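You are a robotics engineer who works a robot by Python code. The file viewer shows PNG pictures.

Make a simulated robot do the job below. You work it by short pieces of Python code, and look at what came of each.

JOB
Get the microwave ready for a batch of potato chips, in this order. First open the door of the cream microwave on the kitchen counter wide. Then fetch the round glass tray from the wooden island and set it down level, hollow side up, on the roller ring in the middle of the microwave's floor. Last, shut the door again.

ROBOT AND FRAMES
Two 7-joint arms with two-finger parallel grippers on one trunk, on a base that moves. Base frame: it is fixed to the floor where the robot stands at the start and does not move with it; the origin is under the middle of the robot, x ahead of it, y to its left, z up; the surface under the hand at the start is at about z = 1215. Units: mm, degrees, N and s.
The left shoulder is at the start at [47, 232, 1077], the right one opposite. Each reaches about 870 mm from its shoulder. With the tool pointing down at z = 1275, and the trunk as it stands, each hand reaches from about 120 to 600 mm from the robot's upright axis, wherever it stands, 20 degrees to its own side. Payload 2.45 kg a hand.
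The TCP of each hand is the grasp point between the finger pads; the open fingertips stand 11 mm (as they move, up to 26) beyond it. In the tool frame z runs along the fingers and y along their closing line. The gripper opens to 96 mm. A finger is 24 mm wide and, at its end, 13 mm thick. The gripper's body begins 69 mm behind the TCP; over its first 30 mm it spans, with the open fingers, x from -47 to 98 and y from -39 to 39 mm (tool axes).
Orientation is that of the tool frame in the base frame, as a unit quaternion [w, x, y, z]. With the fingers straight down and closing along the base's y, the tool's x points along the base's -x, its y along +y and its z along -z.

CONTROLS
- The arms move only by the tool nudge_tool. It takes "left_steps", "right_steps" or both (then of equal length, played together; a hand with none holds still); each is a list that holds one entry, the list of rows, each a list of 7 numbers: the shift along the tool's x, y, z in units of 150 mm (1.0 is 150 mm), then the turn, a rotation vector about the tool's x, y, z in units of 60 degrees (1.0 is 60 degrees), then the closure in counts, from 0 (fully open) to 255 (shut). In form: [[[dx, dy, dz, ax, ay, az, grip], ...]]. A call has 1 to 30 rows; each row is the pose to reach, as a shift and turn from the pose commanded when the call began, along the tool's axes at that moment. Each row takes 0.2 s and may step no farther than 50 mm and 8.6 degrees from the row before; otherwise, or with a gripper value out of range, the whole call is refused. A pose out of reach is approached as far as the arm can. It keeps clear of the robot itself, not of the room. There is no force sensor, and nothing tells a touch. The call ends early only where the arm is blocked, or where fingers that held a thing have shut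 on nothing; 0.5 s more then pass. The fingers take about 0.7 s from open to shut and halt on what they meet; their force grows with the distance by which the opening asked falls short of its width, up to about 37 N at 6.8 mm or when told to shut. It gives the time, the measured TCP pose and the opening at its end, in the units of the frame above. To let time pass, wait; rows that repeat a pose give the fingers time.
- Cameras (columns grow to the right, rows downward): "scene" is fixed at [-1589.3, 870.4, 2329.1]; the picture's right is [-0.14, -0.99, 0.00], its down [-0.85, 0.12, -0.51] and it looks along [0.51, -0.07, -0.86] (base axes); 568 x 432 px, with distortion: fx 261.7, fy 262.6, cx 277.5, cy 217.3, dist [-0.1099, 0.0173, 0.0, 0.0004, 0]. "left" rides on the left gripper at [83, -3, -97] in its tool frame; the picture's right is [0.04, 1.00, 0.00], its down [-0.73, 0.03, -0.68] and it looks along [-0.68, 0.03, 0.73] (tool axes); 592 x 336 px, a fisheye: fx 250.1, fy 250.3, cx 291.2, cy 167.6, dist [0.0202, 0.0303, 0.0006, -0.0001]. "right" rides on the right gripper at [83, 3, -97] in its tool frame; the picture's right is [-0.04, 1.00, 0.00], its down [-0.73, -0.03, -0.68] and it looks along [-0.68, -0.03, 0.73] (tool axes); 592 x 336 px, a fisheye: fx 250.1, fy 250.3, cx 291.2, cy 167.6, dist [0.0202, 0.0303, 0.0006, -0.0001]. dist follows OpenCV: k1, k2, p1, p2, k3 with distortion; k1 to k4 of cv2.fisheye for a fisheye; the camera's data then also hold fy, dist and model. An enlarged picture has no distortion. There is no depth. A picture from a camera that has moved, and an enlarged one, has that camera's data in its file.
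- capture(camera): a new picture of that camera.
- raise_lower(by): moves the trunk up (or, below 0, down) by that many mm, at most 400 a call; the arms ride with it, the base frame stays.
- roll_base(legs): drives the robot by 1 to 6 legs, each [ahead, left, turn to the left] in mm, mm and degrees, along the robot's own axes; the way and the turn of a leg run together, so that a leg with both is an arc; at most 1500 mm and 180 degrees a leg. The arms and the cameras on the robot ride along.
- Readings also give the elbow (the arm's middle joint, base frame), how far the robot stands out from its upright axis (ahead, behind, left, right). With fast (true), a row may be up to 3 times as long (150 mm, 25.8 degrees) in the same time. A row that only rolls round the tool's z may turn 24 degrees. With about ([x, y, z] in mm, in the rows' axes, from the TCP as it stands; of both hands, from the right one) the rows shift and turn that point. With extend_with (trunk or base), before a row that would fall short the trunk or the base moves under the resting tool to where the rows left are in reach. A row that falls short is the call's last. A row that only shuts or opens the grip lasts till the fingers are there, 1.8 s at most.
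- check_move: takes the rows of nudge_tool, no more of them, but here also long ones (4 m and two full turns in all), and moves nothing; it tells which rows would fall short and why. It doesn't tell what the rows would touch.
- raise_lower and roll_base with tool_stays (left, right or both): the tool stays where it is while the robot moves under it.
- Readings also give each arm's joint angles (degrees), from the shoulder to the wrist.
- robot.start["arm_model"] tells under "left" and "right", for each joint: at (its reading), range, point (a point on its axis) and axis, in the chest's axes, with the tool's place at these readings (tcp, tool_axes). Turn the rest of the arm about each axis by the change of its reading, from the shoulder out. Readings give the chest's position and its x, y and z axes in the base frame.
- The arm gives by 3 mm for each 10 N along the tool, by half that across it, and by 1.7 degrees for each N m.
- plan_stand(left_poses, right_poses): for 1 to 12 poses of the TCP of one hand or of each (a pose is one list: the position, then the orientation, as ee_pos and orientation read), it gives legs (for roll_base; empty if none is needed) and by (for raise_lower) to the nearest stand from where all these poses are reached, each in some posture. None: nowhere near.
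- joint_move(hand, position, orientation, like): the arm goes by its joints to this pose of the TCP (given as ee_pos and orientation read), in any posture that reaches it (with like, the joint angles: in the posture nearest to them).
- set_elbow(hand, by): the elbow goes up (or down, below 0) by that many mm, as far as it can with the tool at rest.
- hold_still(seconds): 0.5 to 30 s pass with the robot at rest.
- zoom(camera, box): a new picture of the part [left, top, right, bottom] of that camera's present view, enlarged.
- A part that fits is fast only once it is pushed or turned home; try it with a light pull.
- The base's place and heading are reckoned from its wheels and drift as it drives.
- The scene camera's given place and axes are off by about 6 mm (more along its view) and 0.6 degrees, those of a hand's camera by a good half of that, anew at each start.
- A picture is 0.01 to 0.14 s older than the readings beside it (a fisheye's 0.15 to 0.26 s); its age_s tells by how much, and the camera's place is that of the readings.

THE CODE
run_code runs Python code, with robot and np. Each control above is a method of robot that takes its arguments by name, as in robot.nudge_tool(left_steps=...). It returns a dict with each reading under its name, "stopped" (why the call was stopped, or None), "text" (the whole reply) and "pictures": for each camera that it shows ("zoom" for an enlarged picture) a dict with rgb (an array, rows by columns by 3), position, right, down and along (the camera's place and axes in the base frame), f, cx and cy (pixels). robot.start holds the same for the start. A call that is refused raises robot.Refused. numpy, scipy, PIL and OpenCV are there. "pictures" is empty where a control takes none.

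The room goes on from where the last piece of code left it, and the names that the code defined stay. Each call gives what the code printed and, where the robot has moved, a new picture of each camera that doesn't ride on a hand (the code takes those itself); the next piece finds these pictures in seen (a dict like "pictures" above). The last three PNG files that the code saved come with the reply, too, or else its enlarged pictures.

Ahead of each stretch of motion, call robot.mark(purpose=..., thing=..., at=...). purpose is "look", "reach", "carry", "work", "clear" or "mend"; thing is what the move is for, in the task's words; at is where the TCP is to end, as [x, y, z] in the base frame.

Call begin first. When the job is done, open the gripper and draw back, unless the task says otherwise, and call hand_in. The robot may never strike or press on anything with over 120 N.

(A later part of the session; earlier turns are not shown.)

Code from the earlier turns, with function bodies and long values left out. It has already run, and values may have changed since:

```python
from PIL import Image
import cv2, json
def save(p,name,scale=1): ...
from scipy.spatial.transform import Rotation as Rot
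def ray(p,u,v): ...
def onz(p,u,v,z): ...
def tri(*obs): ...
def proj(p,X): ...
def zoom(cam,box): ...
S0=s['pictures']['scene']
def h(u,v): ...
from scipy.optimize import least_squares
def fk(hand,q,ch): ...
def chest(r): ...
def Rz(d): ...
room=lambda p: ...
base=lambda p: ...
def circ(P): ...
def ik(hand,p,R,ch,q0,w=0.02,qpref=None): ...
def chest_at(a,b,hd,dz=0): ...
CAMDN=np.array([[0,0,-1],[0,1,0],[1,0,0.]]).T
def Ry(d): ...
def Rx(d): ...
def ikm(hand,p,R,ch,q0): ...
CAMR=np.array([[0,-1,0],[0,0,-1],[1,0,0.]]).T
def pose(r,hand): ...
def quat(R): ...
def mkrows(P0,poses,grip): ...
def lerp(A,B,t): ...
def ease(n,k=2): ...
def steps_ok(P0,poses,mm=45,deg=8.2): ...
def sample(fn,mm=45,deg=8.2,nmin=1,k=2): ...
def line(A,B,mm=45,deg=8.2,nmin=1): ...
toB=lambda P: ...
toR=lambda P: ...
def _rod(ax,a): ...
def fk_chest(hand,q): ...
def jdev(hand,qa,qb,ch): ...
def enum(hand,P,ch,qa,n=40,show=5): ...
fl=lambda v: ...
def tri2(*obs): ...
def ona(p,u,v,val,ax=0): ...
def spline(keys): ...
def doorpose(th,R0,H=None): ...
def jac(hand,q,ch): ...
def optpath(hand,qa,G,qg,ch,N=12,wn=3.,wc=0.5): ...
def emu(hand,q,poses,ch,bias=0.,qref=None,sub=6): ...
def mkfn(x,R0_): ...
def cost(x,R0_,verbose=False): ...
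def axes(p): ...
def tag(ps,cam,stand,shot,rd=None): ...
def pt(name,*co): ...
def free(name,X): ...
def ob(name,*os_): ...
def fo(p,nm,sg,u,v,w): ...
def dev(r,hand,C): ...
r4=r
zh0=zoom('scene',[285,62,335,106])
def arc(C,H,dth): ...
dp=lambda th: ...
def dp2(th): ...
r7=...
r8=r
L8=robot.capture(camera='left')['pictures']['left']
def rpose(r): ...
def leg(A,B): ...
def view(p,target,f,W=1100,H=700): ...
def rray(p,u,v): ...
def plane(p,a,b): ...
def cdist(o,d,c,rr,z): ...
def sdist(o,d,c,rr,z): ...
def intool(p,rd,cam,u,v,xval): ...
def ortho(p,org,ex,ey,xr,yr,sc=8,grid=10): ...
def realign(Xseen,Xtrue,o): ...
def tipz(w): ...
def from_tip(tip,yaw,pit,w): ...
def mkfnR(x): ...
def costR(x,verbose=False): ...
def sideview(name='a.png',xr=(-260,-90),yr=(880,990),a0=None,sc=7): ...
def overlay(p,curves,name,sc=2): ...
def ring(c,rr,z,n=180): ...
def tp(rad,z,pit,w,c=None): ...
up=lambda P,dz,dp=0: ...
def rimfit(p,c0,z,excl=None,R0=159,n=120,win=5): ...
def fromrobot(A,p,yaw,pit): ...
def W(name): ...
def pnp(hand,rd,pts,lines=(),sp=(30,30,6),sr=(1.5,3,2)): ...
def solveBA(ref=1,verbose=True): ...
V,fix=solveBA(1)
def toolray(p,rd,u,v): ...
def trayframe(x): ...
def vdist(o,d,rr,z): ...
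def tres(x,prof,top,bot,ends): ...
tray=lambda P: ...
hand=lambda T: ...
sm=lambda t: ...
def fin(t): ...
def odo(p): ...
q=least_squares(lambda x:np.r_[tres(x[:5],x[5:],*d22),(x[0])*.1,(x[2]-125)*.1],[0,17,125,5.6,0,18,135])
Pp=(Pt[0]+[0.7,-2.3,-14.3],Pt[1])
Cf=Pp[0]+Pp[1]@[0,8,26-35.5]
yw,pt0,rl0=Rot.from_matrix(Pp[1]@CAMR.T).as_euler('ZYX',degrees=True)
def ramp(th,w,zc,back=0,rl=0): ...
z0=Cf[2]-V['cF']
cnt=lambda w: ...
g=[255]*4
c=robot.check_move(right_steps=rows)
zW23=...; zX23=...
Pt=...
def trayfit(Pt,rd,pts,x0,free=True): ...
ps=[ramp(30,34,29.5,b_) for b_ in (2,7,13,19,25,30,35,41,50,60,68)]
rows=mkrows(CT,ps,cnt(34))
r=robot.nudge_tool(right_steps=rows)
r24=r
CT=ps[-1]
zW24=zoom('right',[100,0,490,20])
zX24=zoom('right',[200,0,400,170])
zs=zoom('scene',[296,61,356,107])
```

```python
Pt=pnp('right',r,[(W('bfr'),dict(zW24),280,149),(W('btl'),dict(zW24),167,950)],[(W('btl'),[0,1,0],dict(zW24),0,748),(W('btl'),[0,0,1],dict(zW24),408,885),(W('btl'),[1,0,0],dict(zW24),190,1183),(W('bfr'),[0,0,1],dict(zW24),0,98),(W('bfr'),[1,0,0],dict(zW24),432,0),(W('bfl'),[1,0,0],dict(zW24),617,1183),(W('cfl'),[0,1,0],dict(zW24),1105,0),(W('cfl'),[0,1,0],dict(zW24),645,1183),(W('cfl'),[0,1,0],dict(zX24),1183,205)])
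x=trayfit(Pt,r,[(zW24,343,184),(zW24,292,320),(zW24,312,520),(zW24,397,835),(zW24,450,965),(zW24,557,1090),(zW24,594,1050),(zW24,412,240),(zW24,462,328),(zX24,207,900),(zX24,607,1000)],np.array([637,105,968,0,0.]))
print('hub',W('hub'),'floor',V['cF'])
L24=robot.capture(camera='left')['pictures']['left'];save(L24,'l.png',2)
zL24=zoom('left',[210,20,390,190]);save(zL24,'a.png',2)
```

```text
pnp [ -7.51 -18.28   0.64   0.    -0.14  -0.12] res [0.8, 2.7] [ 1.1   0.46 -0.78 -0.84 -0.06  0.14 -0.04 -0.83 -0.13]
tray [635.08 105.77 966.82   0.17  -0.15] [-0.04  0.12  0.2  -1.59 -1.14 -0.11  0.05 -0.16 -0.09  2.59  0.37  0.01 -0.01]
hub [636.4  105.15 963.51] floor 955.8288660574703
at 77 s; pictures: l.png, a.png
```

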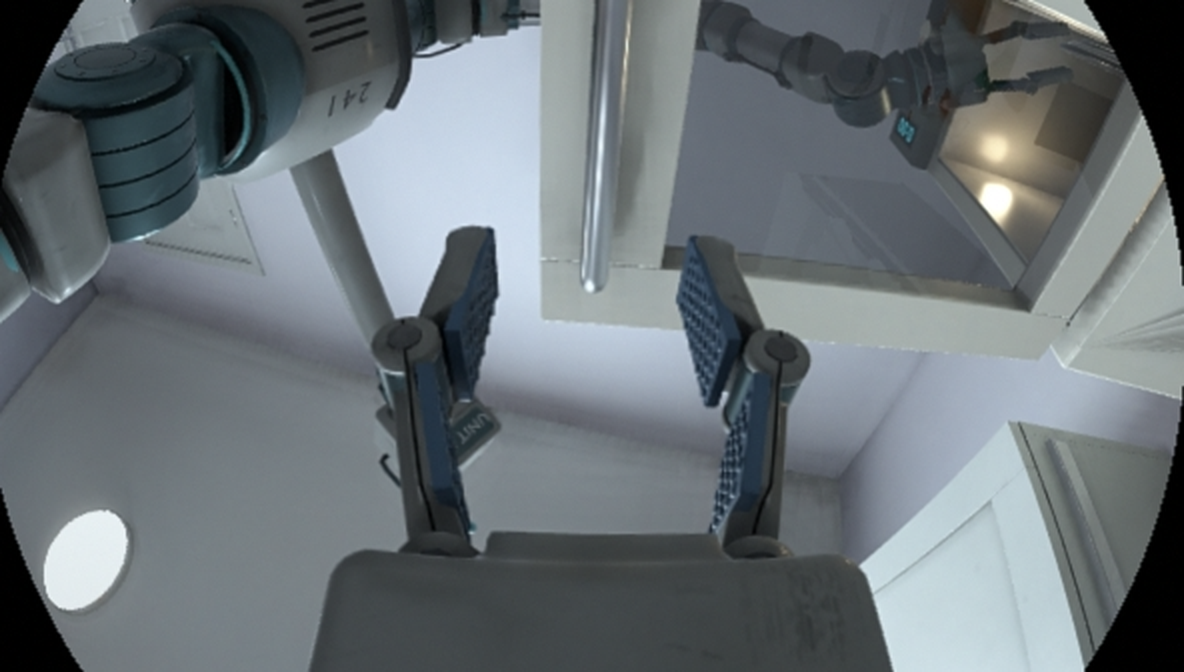

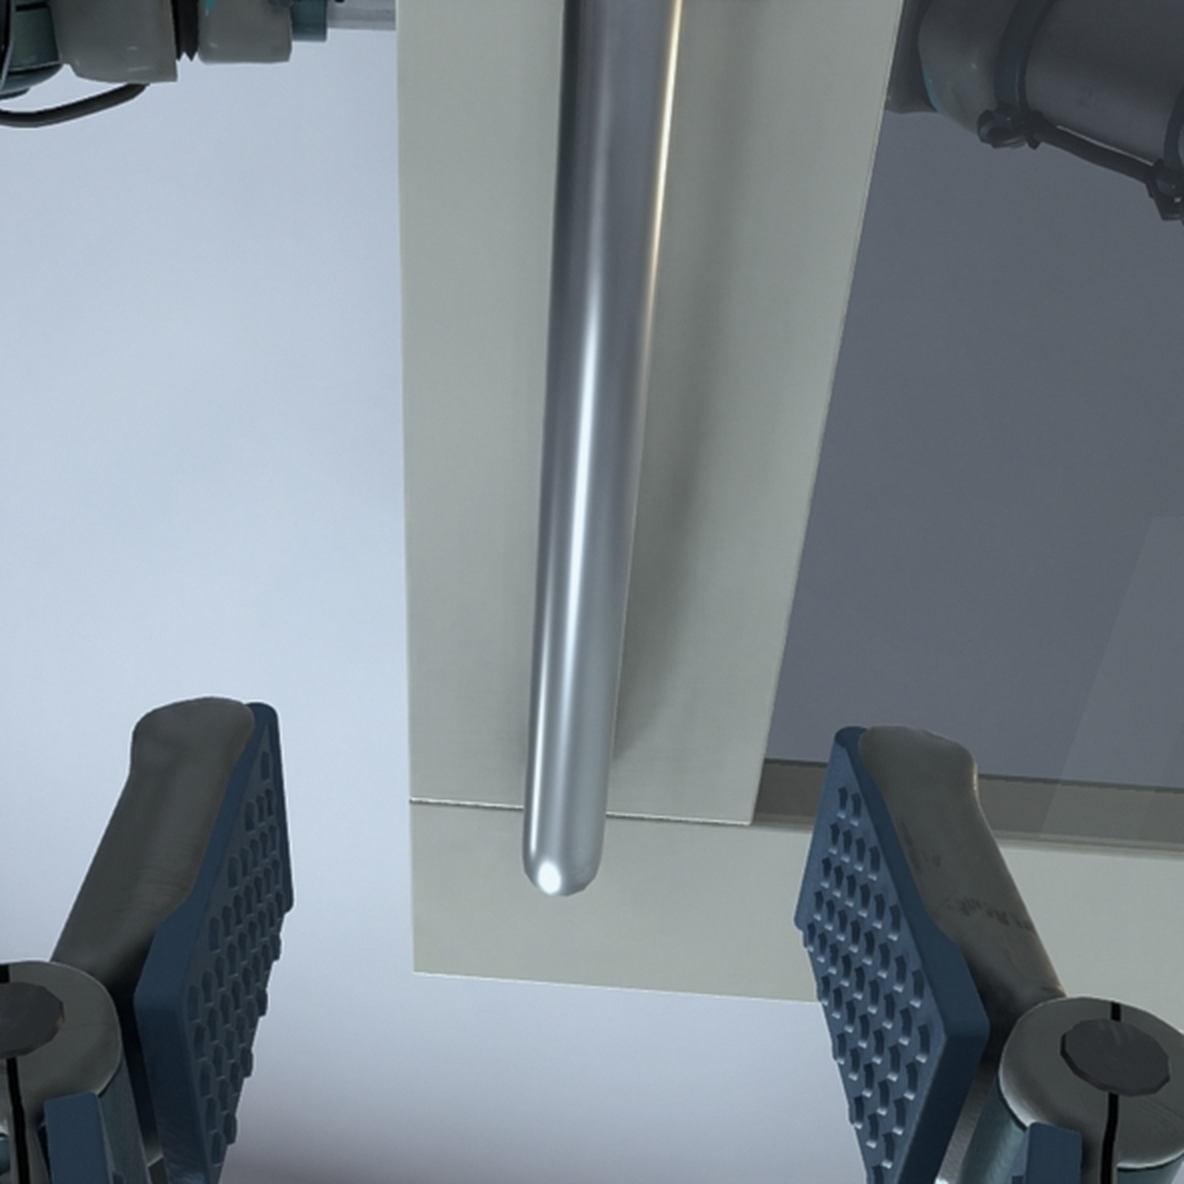

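```python
Hn=np.array([V['aF'],V['bL'],0]);Dw=lambda X:Hn+Rz(-100.1)@(np.array(X,float)-Hn)
barW=Dw([V['aH'],V['bH'],1085]);print(barW)
kw=dict(sp=(30,30,3),sr=(.3,.3,.6))
P24=pnp('left',r24,[(Dw(W('dtr')),dict(zL24),414,971),(Dw(W('str')),dict(zL24),410,800),(Dw(W('wtr')),dict(zL24),750,824),(Dw(W('dtl')),dict(L24),1040,358)],[(barW,[0,0,1],dict(zL24),624,0),(barW,[0,0,1],dict(zL24),566,800)],**kw)
P8=pnp('left',r8,[(Dw(W('dtr')),dict(L8),554,330),(Dw(W('str')),dict(L8),554,269),(Dw(W('dtl')),dict(L8),1052,366)],[(barW,[0,0,1],dict(L8),640,0),(barW,[0,0,1],dict(L8),613,270),(Dw(W('wtr')),[0,0,1],dict(L8),726,0),(Dw(W('dtr')),[0,0,1],dict(L8),559,0)],**kw)
comp=lambda A,B:(A[0]+A[1]@B[0],A[1]@B[1]);inv=lambda A:(-A[1].T@A[0],A[1].T)
Gold=comp(P8,comp(inv(pose(r8,'left')),pose(r7,'left')));Gshut=comp(P8,comp(inv(pose(r8,'left')),pose(r4,'left')))
print('old grasp',Gold[0],'shut',Gshut[0])
RgO=Rz(-100.1-17.5)@CAMDN;GO=(np.r_[barW[:2],P24[0][2]]-RgO[:,2]*3,RgO);print('model grasp',GO[0],Hn+Rz(100.1)@(GO[0]-Hn),P24[0])
Rend=(np.array([235,-170,1090.]),Rz(5)@Ry(10)@CAMR)
fr=spline([CT,(np.array([365,25,1025.]),Rz(9)@Ry(24)@CAMR),Rend]);psR=sample(fr,mm=42,k=2);n=len(psR)
psL=[lerp(P24,GO,t) for t in ease(n,3)]
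rowsR=mkrows(CT,psR+[psR[-1]],[cnt(34)]*4+[0]*(n-3));rowsL=mkrows(P24,psL+[GO],[110]*n+[255])
print([p[0].round() for p in psR]);print(robot.check_move(left_steps=rowsL,right_steps=rowsR)['text'])
shut=lambda th:(Hn+Rz(th)@(GO[0]-Hn),Rz(th)@GO[1])
aL=psL+[shut(t) for t in np.linspace(8,101,14)];print(robot.check_move(left_steps=mkrows(P24,aL,110),right_steps=mkrows(CT,psR+[psR[-1]]*14,0))['text'])
```

```text
[  69.31  418.39 1085.  ]
pnp [ -3.37 -13.69  -1.58  -0.04  -0.15   0.07] res [0.5, 0.3, 0.7, 0.3] [-0.19  0.14]
pnp [-1.15  3.33 -0.22 -0.1  -0.01  0.12] res [0.4, 0.6, 0.4] [-0.1   0.86 -0.36 -0.19]
old grasp [  70.83  426.89 1086.83] shut [ 382.37  -53.07 1089.02]
model grasp [  70.7   421.05 1085.22] [ 384.86  -57.29 1085.22] [  86.17  515.16 1085.22]
[array([445.,  63., 999.]), array([ 422.,   54., 1006.]), array([ 388.,   39., 1017.]), array([ 357.,   19., 1028.]), array([ 330.,   -5., 1039.]), array([ 307.,  -33., 1049.]), array([ 287.,  -64., 1059.]), array([ 268.,  -98., 1070.]), array([ 251., -134., 1080.]), array([ 240., -158., 1087.]), array([ 235., -170., 1090.])]
every row is in reach
every row is in reach
at 77 s; pictures: scene
```

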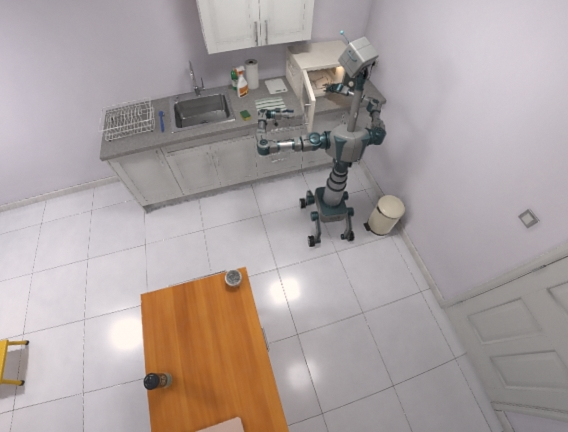

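```python
robot.mark(purpose='reach',thing='microwave door handle',at=fl(odo(GO[0])))
r=robot.nudge_tool(left_steps=rowsL,right_steps=rowsR);r25=r;print(r['text'])
offL=comp(pose(r24,'left'),inv(P24));print(dev(r,'left',comp(offL,GO)))
L25=robot.capture(camera='left')['pictures']['left'];save(L25,'l.png',2)
zs25=zoom('scene',[296,61,356,107]);save(zs25,'c.png',2)
R25=robot.capture(camera='right')['pictures']['right'];save(R25,'r.png',2)
```

```text
time: 81.8
left_ee_pos: [14.4, 440.1, 1087.2]
left_orientation: [0.404, 0.58, 0.407, -0.579]
left_grip_width: 13.4
left_joint angles: [113.2, 82.0, -104.7, 111.2, 2.1, 81.1, 90.0]
left_elbow: [-212.3, 758.9, 1086.9]
right_ee_pos: [258.6, -117.7, 1087.0]
right_orientation: [-0.508, 0.595, -0.477, 0.401]
right_grip_width: 95.7
right_joint angles: [91.5, 77.4, -74.7, 123.4, 31.6, -37.6, -27.0]
right_elbow: [-182.6, -369.2, 1072.7]
left joints allow a turn about the tool's z of: [260.0, -80.0]
right joints allow a turn about the tool's z of: [310.0, -180.0]
trunk travel left (down, up): [-246.0, 320.0]
robot x, y, heading: [-335.4, 192.3, 0.2]
stands out: [615.0, 302.0, 636.0, 632.0]
chest position: [-301.5, 191.0, 1078.0]
chest axes: [[0.991, 0.0007, -0.1341], [-0.0007, 1.0, -0.0002], [0.1341, 0.0003, 0.991]]
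(array([-0.42,  0.31,  0.6 ]), array([ 0.16,  0.24, -0.01]), 13.4, None)
at 82 s; pictures: scene, l.png, c.png, r.png
```

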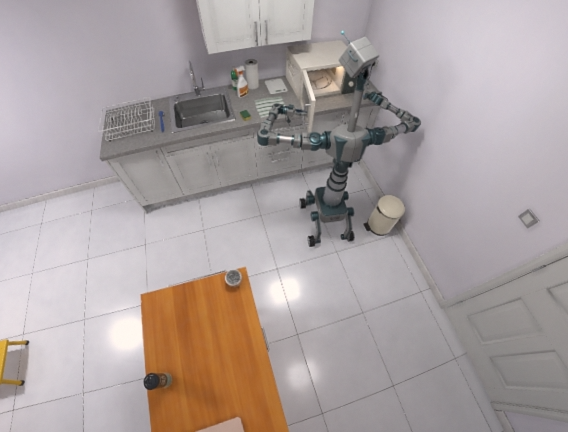

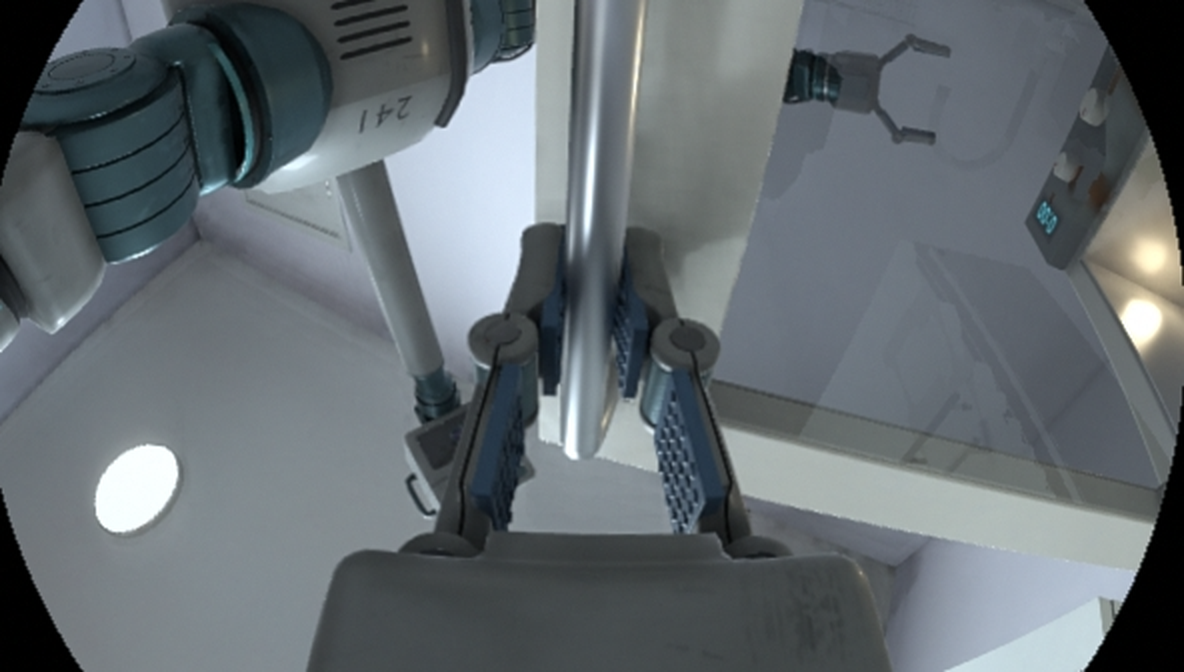

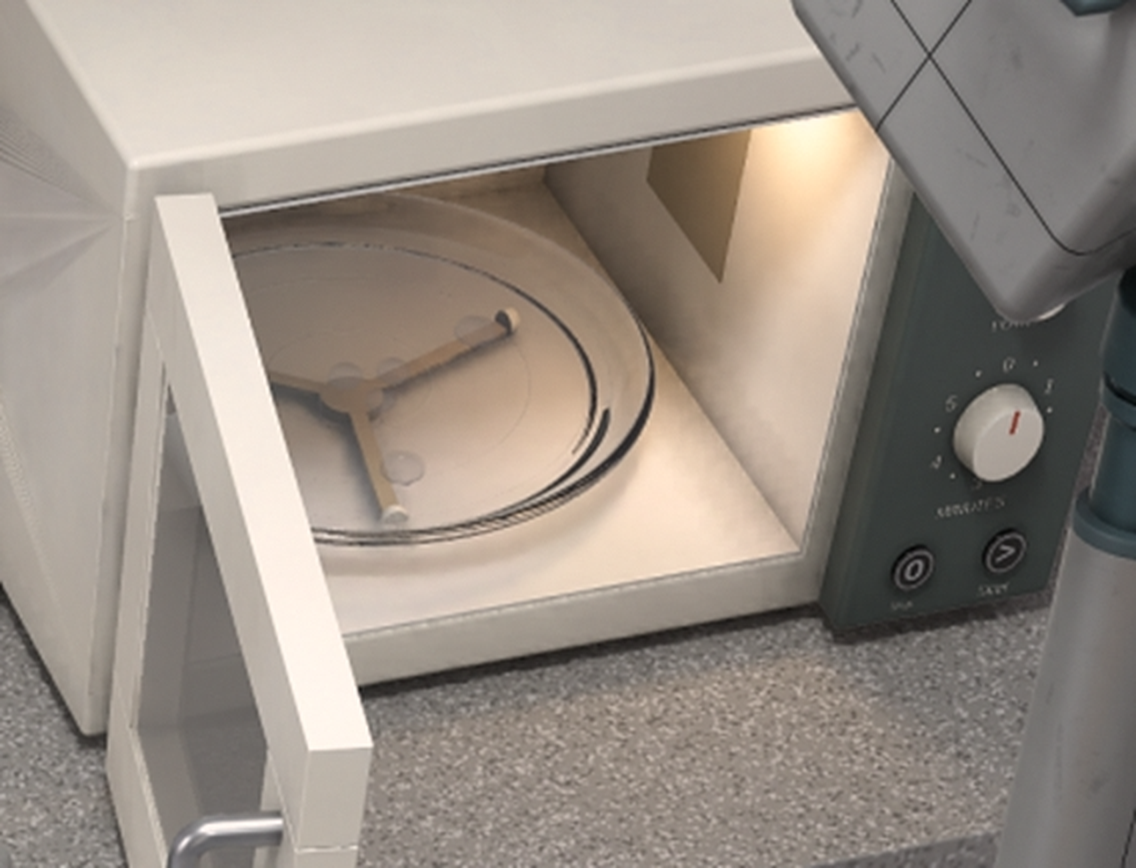

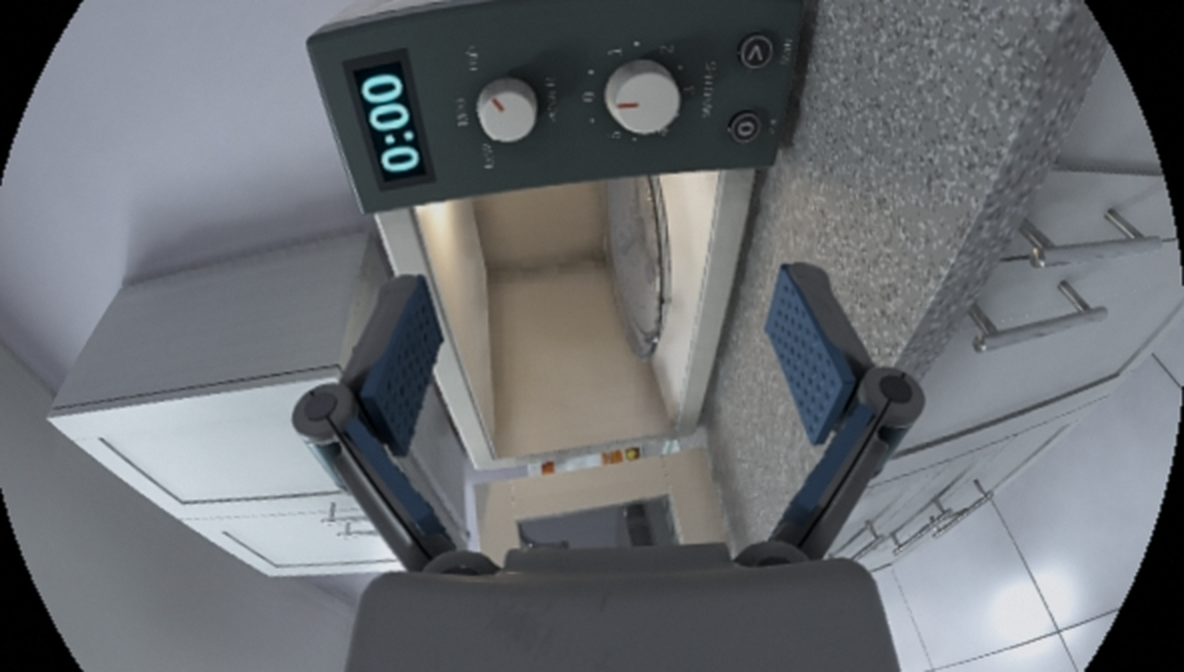

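```python
ths=[1.5,5,10.5,17,23.5,29,34,39,44,49.5,56,62.5,69,75.5,82,87.5,92,95.5,98,99.5,100.4]
ps=[shut(t) for t in ths]
rows=mkrows(GO,ps,255);c=robot.check_move(left_steps=rows);print(c['text'])
if 'every row' in c['text']:
    robot.mark(purpose='work',thing='microwave door',at=fl(comp(offL,ps[-1])[0]))
    r=robot.nudge_tool(left_steps=rows);CLt=ps[-1];r26=r;print(r['text']);print(dev(r,'left',comp(offL,CLt)))
    L26=robot.capture(camera='left')['pictures']['left'];save(L26,'l.png',2)
    zs26=zoom('scene',[285,62,335,106]);Image.fromarray(np.hstack([zh0['rgb'],zs26['rgb']])).save('c.png')
    zR26=zoom('right',[160,20,420,180]);save(zR26,'r.png',2)
```

```text
every row is in reach
time: 86.3
left_ee_pos: [393.0, 11.6, 1087.7]
left_orientation: [0.704, 0.057, 0.706, -0.058]
left_grip_width: 13.4
left_joint angles: [93.6, -11.0, -80.7, 59.1, -4.7, -60.2, 82.6]
left_elbow: [45.8, 328.0, 1057.6]
right_ee_pos: [258.1, -118.4, 1085.7]
right_orientation: [-0.507, 0.596, -0.476, 0.401]
right_grip_width: 95.7
right_joint angles: [91.4, 77.5, -74.7, 123.8, 31.3, -37.7, -26.7]
right_elbow: [-185.7, -369.4, 1075.5]
left joints allow a turn about the tool's z of: [190.0, -120.0]
trunk travel left (down, up): [-246.0, 320.0]
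robot x, y, heading: [-335.4, 192.4, 0.2]
stands out: [754.0, 302.0, 297.0, 633.0]
chest position: [-301.5, 190.5, 1078.1]
chest axes: [[0.991, 0.0009, -0.1337], [-0.0008, 1.0, 0.0005], [0.1337, -0.0004, 0.991]]
(array([-2.05,  2.74,  0.71]), array([-0.15,  0.  , -0.09]), 13.4, None)
at 86 s; pictures: scene, l.png, c.png, r.png
```

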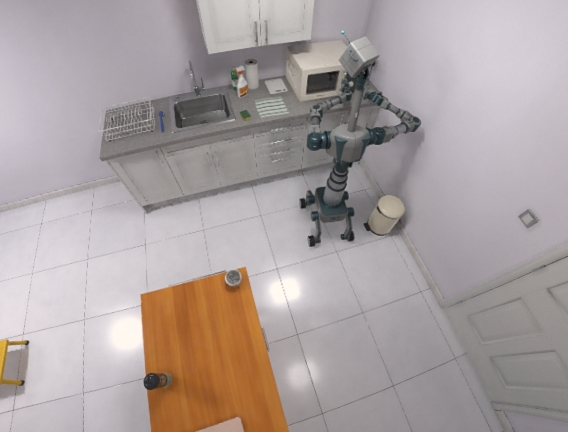

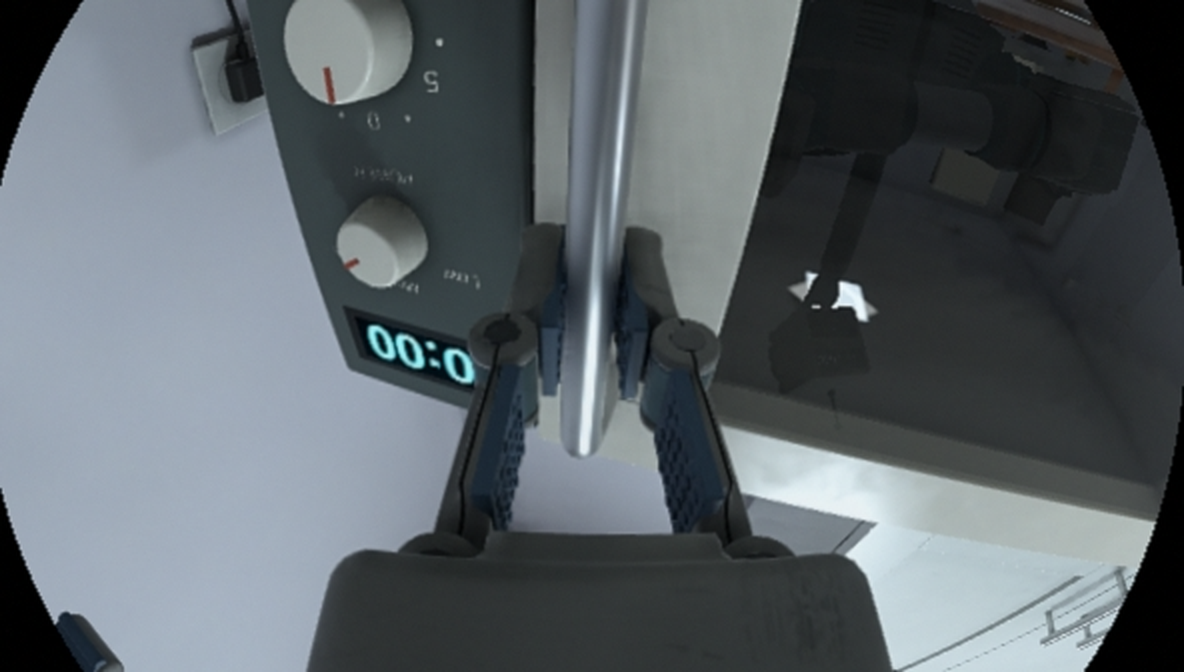

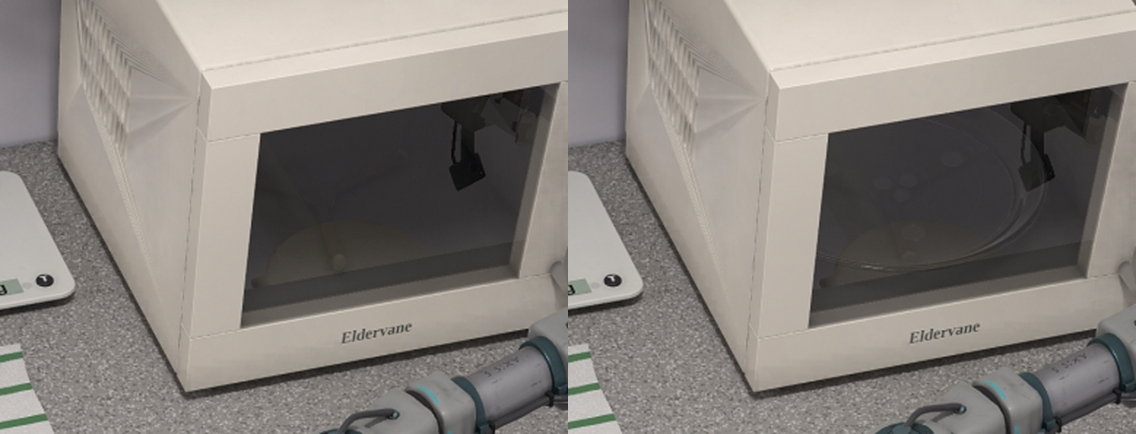

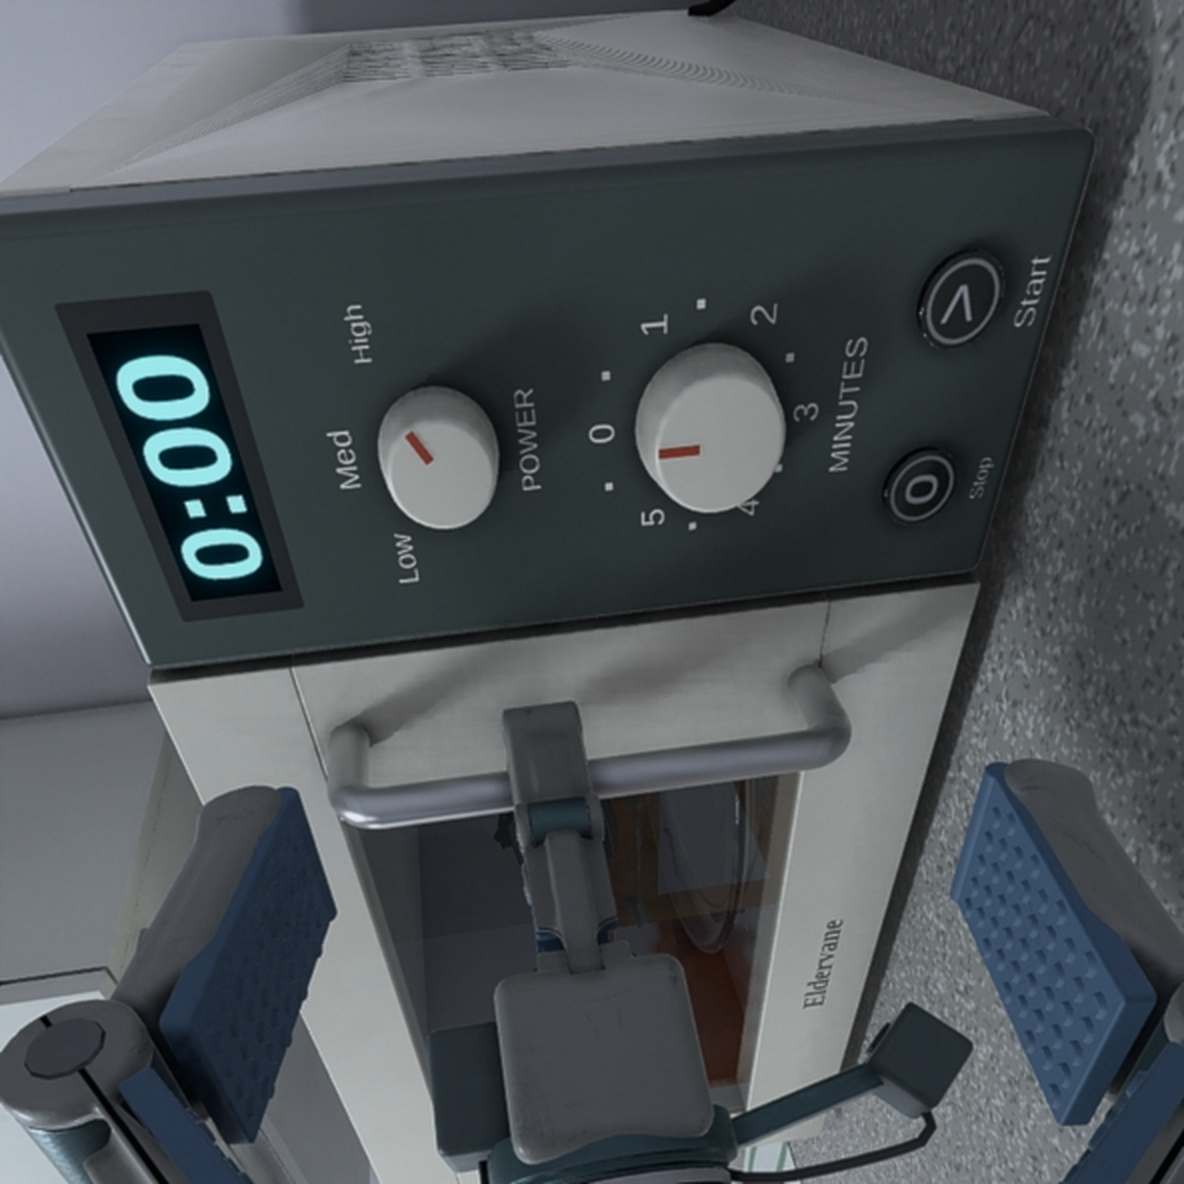

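```python
def shift(a,b,box):
    l,t,rr_,bt=box;A=cv2.cvtColor(a['rgb'],cv2.COLOR_RGB2GRAY)[t:bt,l:rr_].astype(np.float32);B=cv2.cvtColor(b['rgb'],cv2.COLOR_RGB2GRAY)[t:bt,l:rr_].astype(np.float32)
    return cv2.findTransformECC(A,B,np.eye(2,3,dtype=np.float32),cv2.MOTION_TRANSLATION)[1][:,2]
print('logo',shift(zh0,zs26,(330,315,425,350)),'corner',shift(zh0,zs26,(500,255,565,295)),'body',shift(zh0,zs26,(70,5,140,140)))
print(ona(fix({**zR26,'cam':'right','stand':4,'shot':'none','tool':pose(r26,'right')}),*h(148,685),V['zT'],2))
```

```text
logo [0.01 0.05] corner [ 0.02 -0.06] body [-0.01  0.02]
[ 421.63  -92.5  1212.95]
at 86 s; pictures: none, as the robot has not moved
```

```python
T=(CLt[0]+[-115,55,0],CLt[1]);ps=[CLt]+line(CLt,T,mm=35);n=len(ps)
robot.mark(purpose='clear',thing='microwave door handle',at=fl(comp(offL,T)[0]))
r=robot.nudge_tool(left_steps=mkrows(CLt,ps,[110]*3+[0]*(n-3)));print(r['text'])
zs27=zoom('scene',[285,62,335,106])
print('logo',shift(zh0,zs27,(330,315,425,350)),'corner',shift(zh0,zs27,(500,255,565,295)))
save(zs27,'a.png',2)
zR27=zoom('right',[160,20,420,220]);save(zR27,'r.png',2)
S1=robot.capture(camera='scene')['pictures']['scene'];Image.fromarray(np.hstack([S0['rgb'],S1['rgb']])).resize((1704,648),Image.LANCZOS).save('c.png')
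```

```text
time: 89.2
left_ee_pos: [269.9, 47.6, 1088.0]
left_orientation: [0.705, 0.06, 0.704, -0.06]
left_grip_width: 95.6
left_joint angles: [91.1, 0.9, -81.3, 96.3, -5.0, -84.8, 80.9]
left_elbow: [55.5, 401.9, 1042.9]
right_ee_pos: [258.6, -119.9, 1085.7]
right_orientation: [-0.508, 0.595, -0.477, 0.401]
right_grip_width: 95.7
right_joint angles: [91.5, 77.3, -74.7, 123.8, 31.4, -38.0, -26.8]
right_elbow: [-181.5, -369.9, 1075.1]
left joints allow a turn about the tool's z of: [320.0, -130.0]
trunk travel left (down, up): [-246.0, 320.0]
robot x, y, heading: [-335.4, 192.3, 0.2]
stands out: [624.0, 302.0, 287.0, 635.0]
chest position: [-301.3, 188.4, 1079.0]
chest axes: [[0.991, 0.0012, -0.1342], [-0.0008, 1.0, 0.0029], [0.1342, -0.0028, 0.991]]
logo [-0.03 -0.  ] corner [-1.22 -2.8 ]
at 89 s; pictures: scene, a.png, r.png, c.png
```

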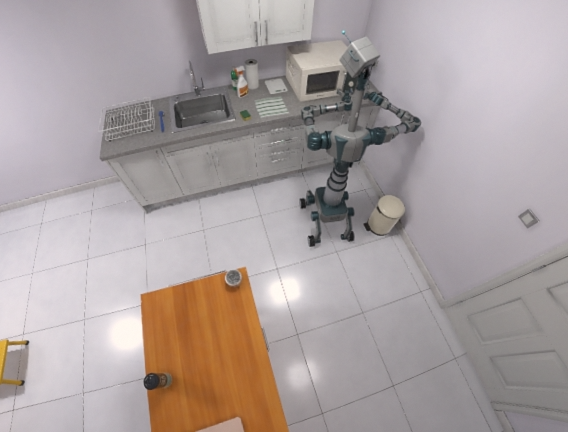

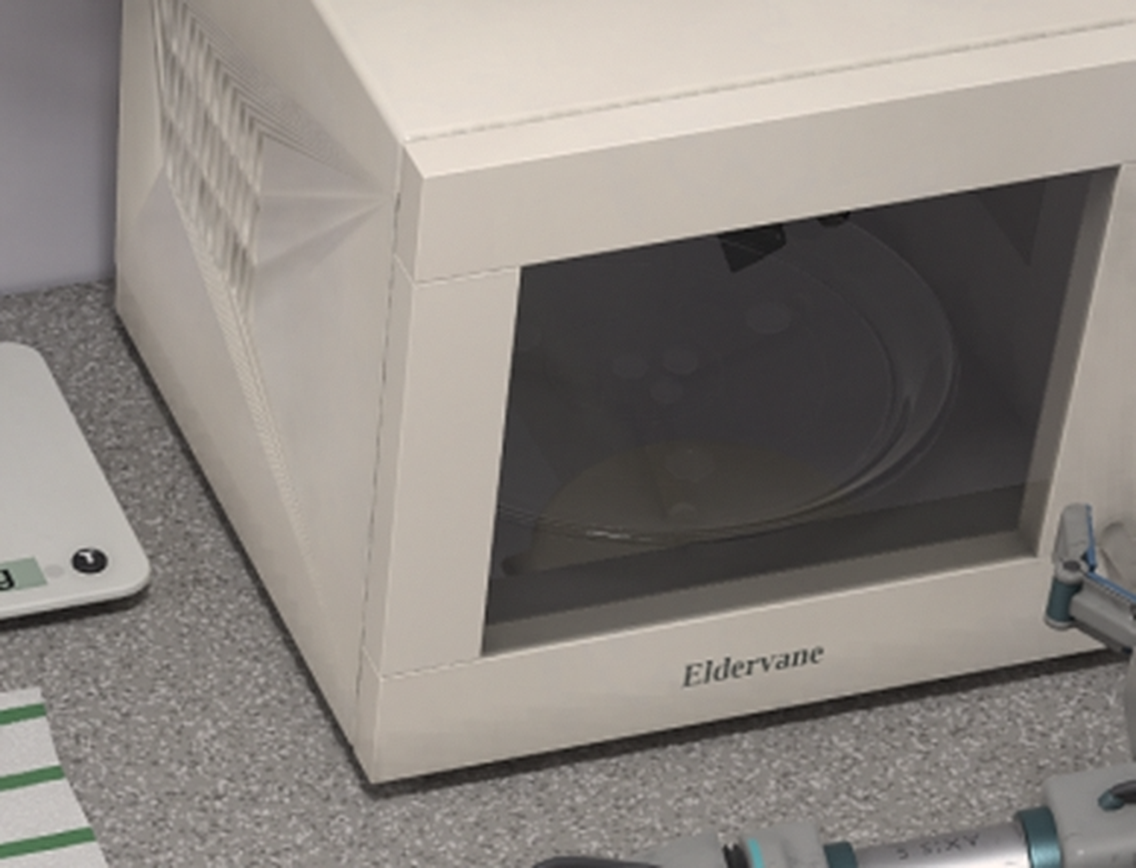

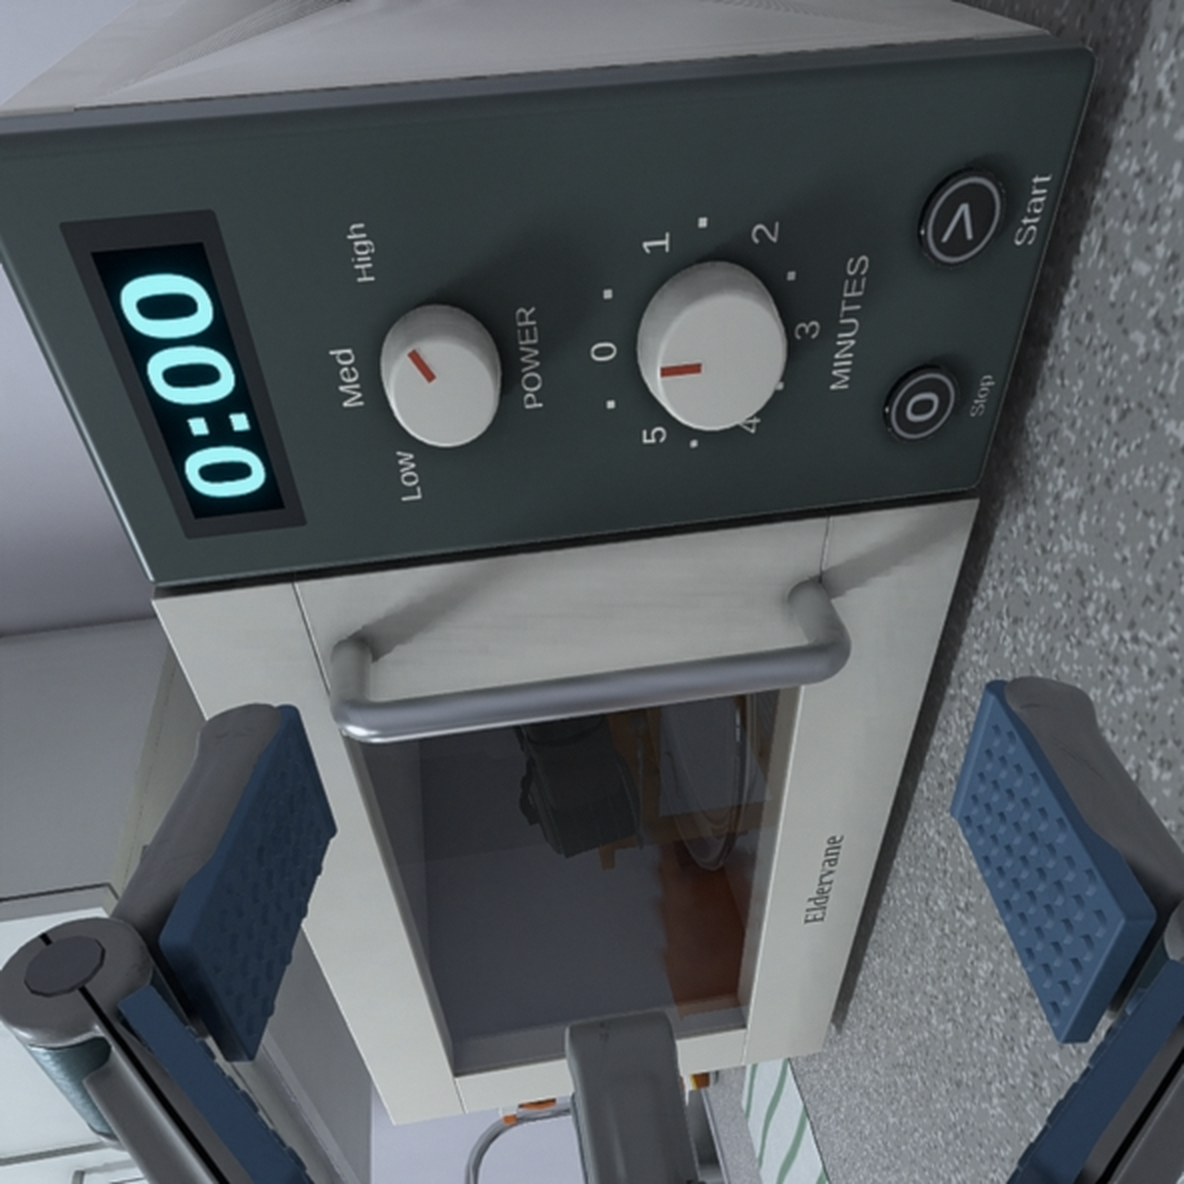

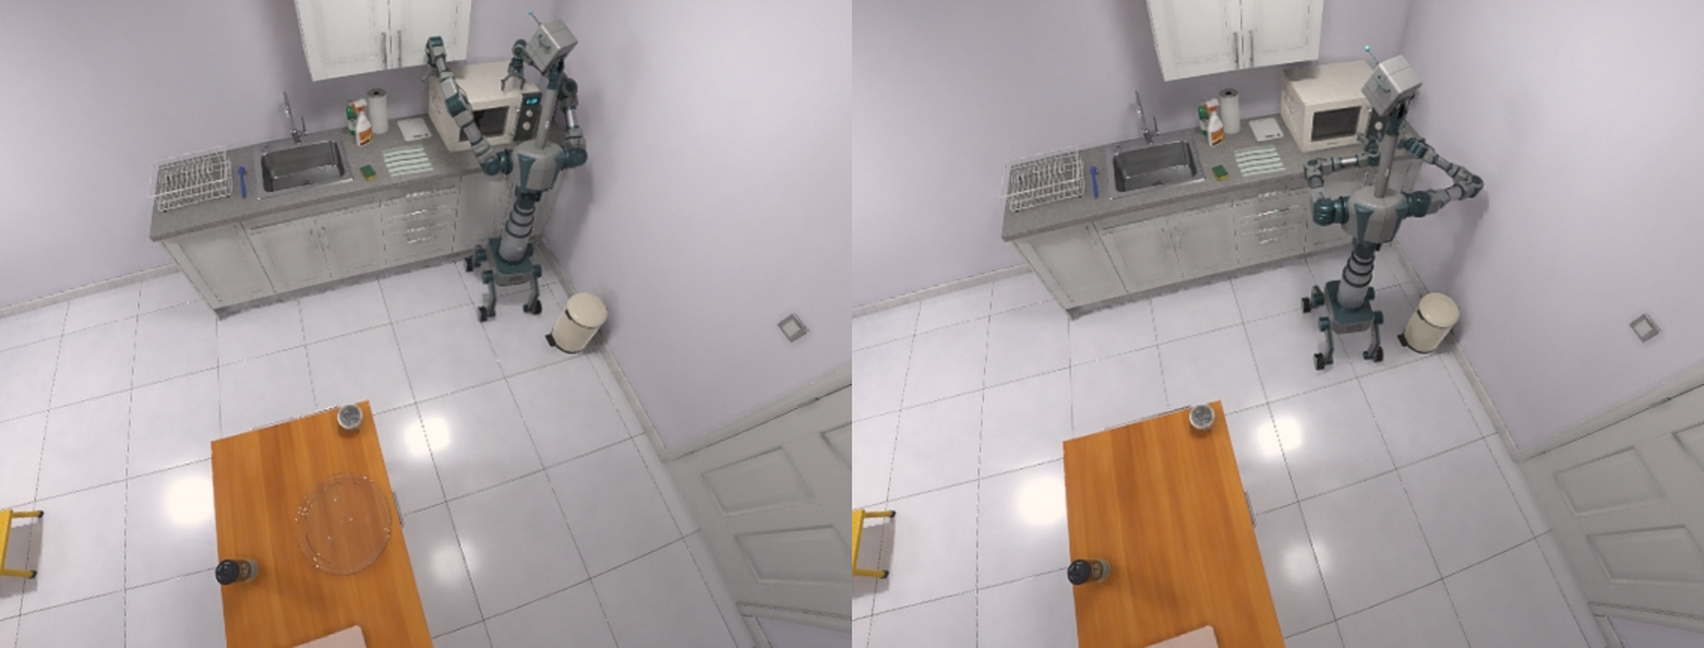

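Request:
hand_in()

```text
Handed in.
```

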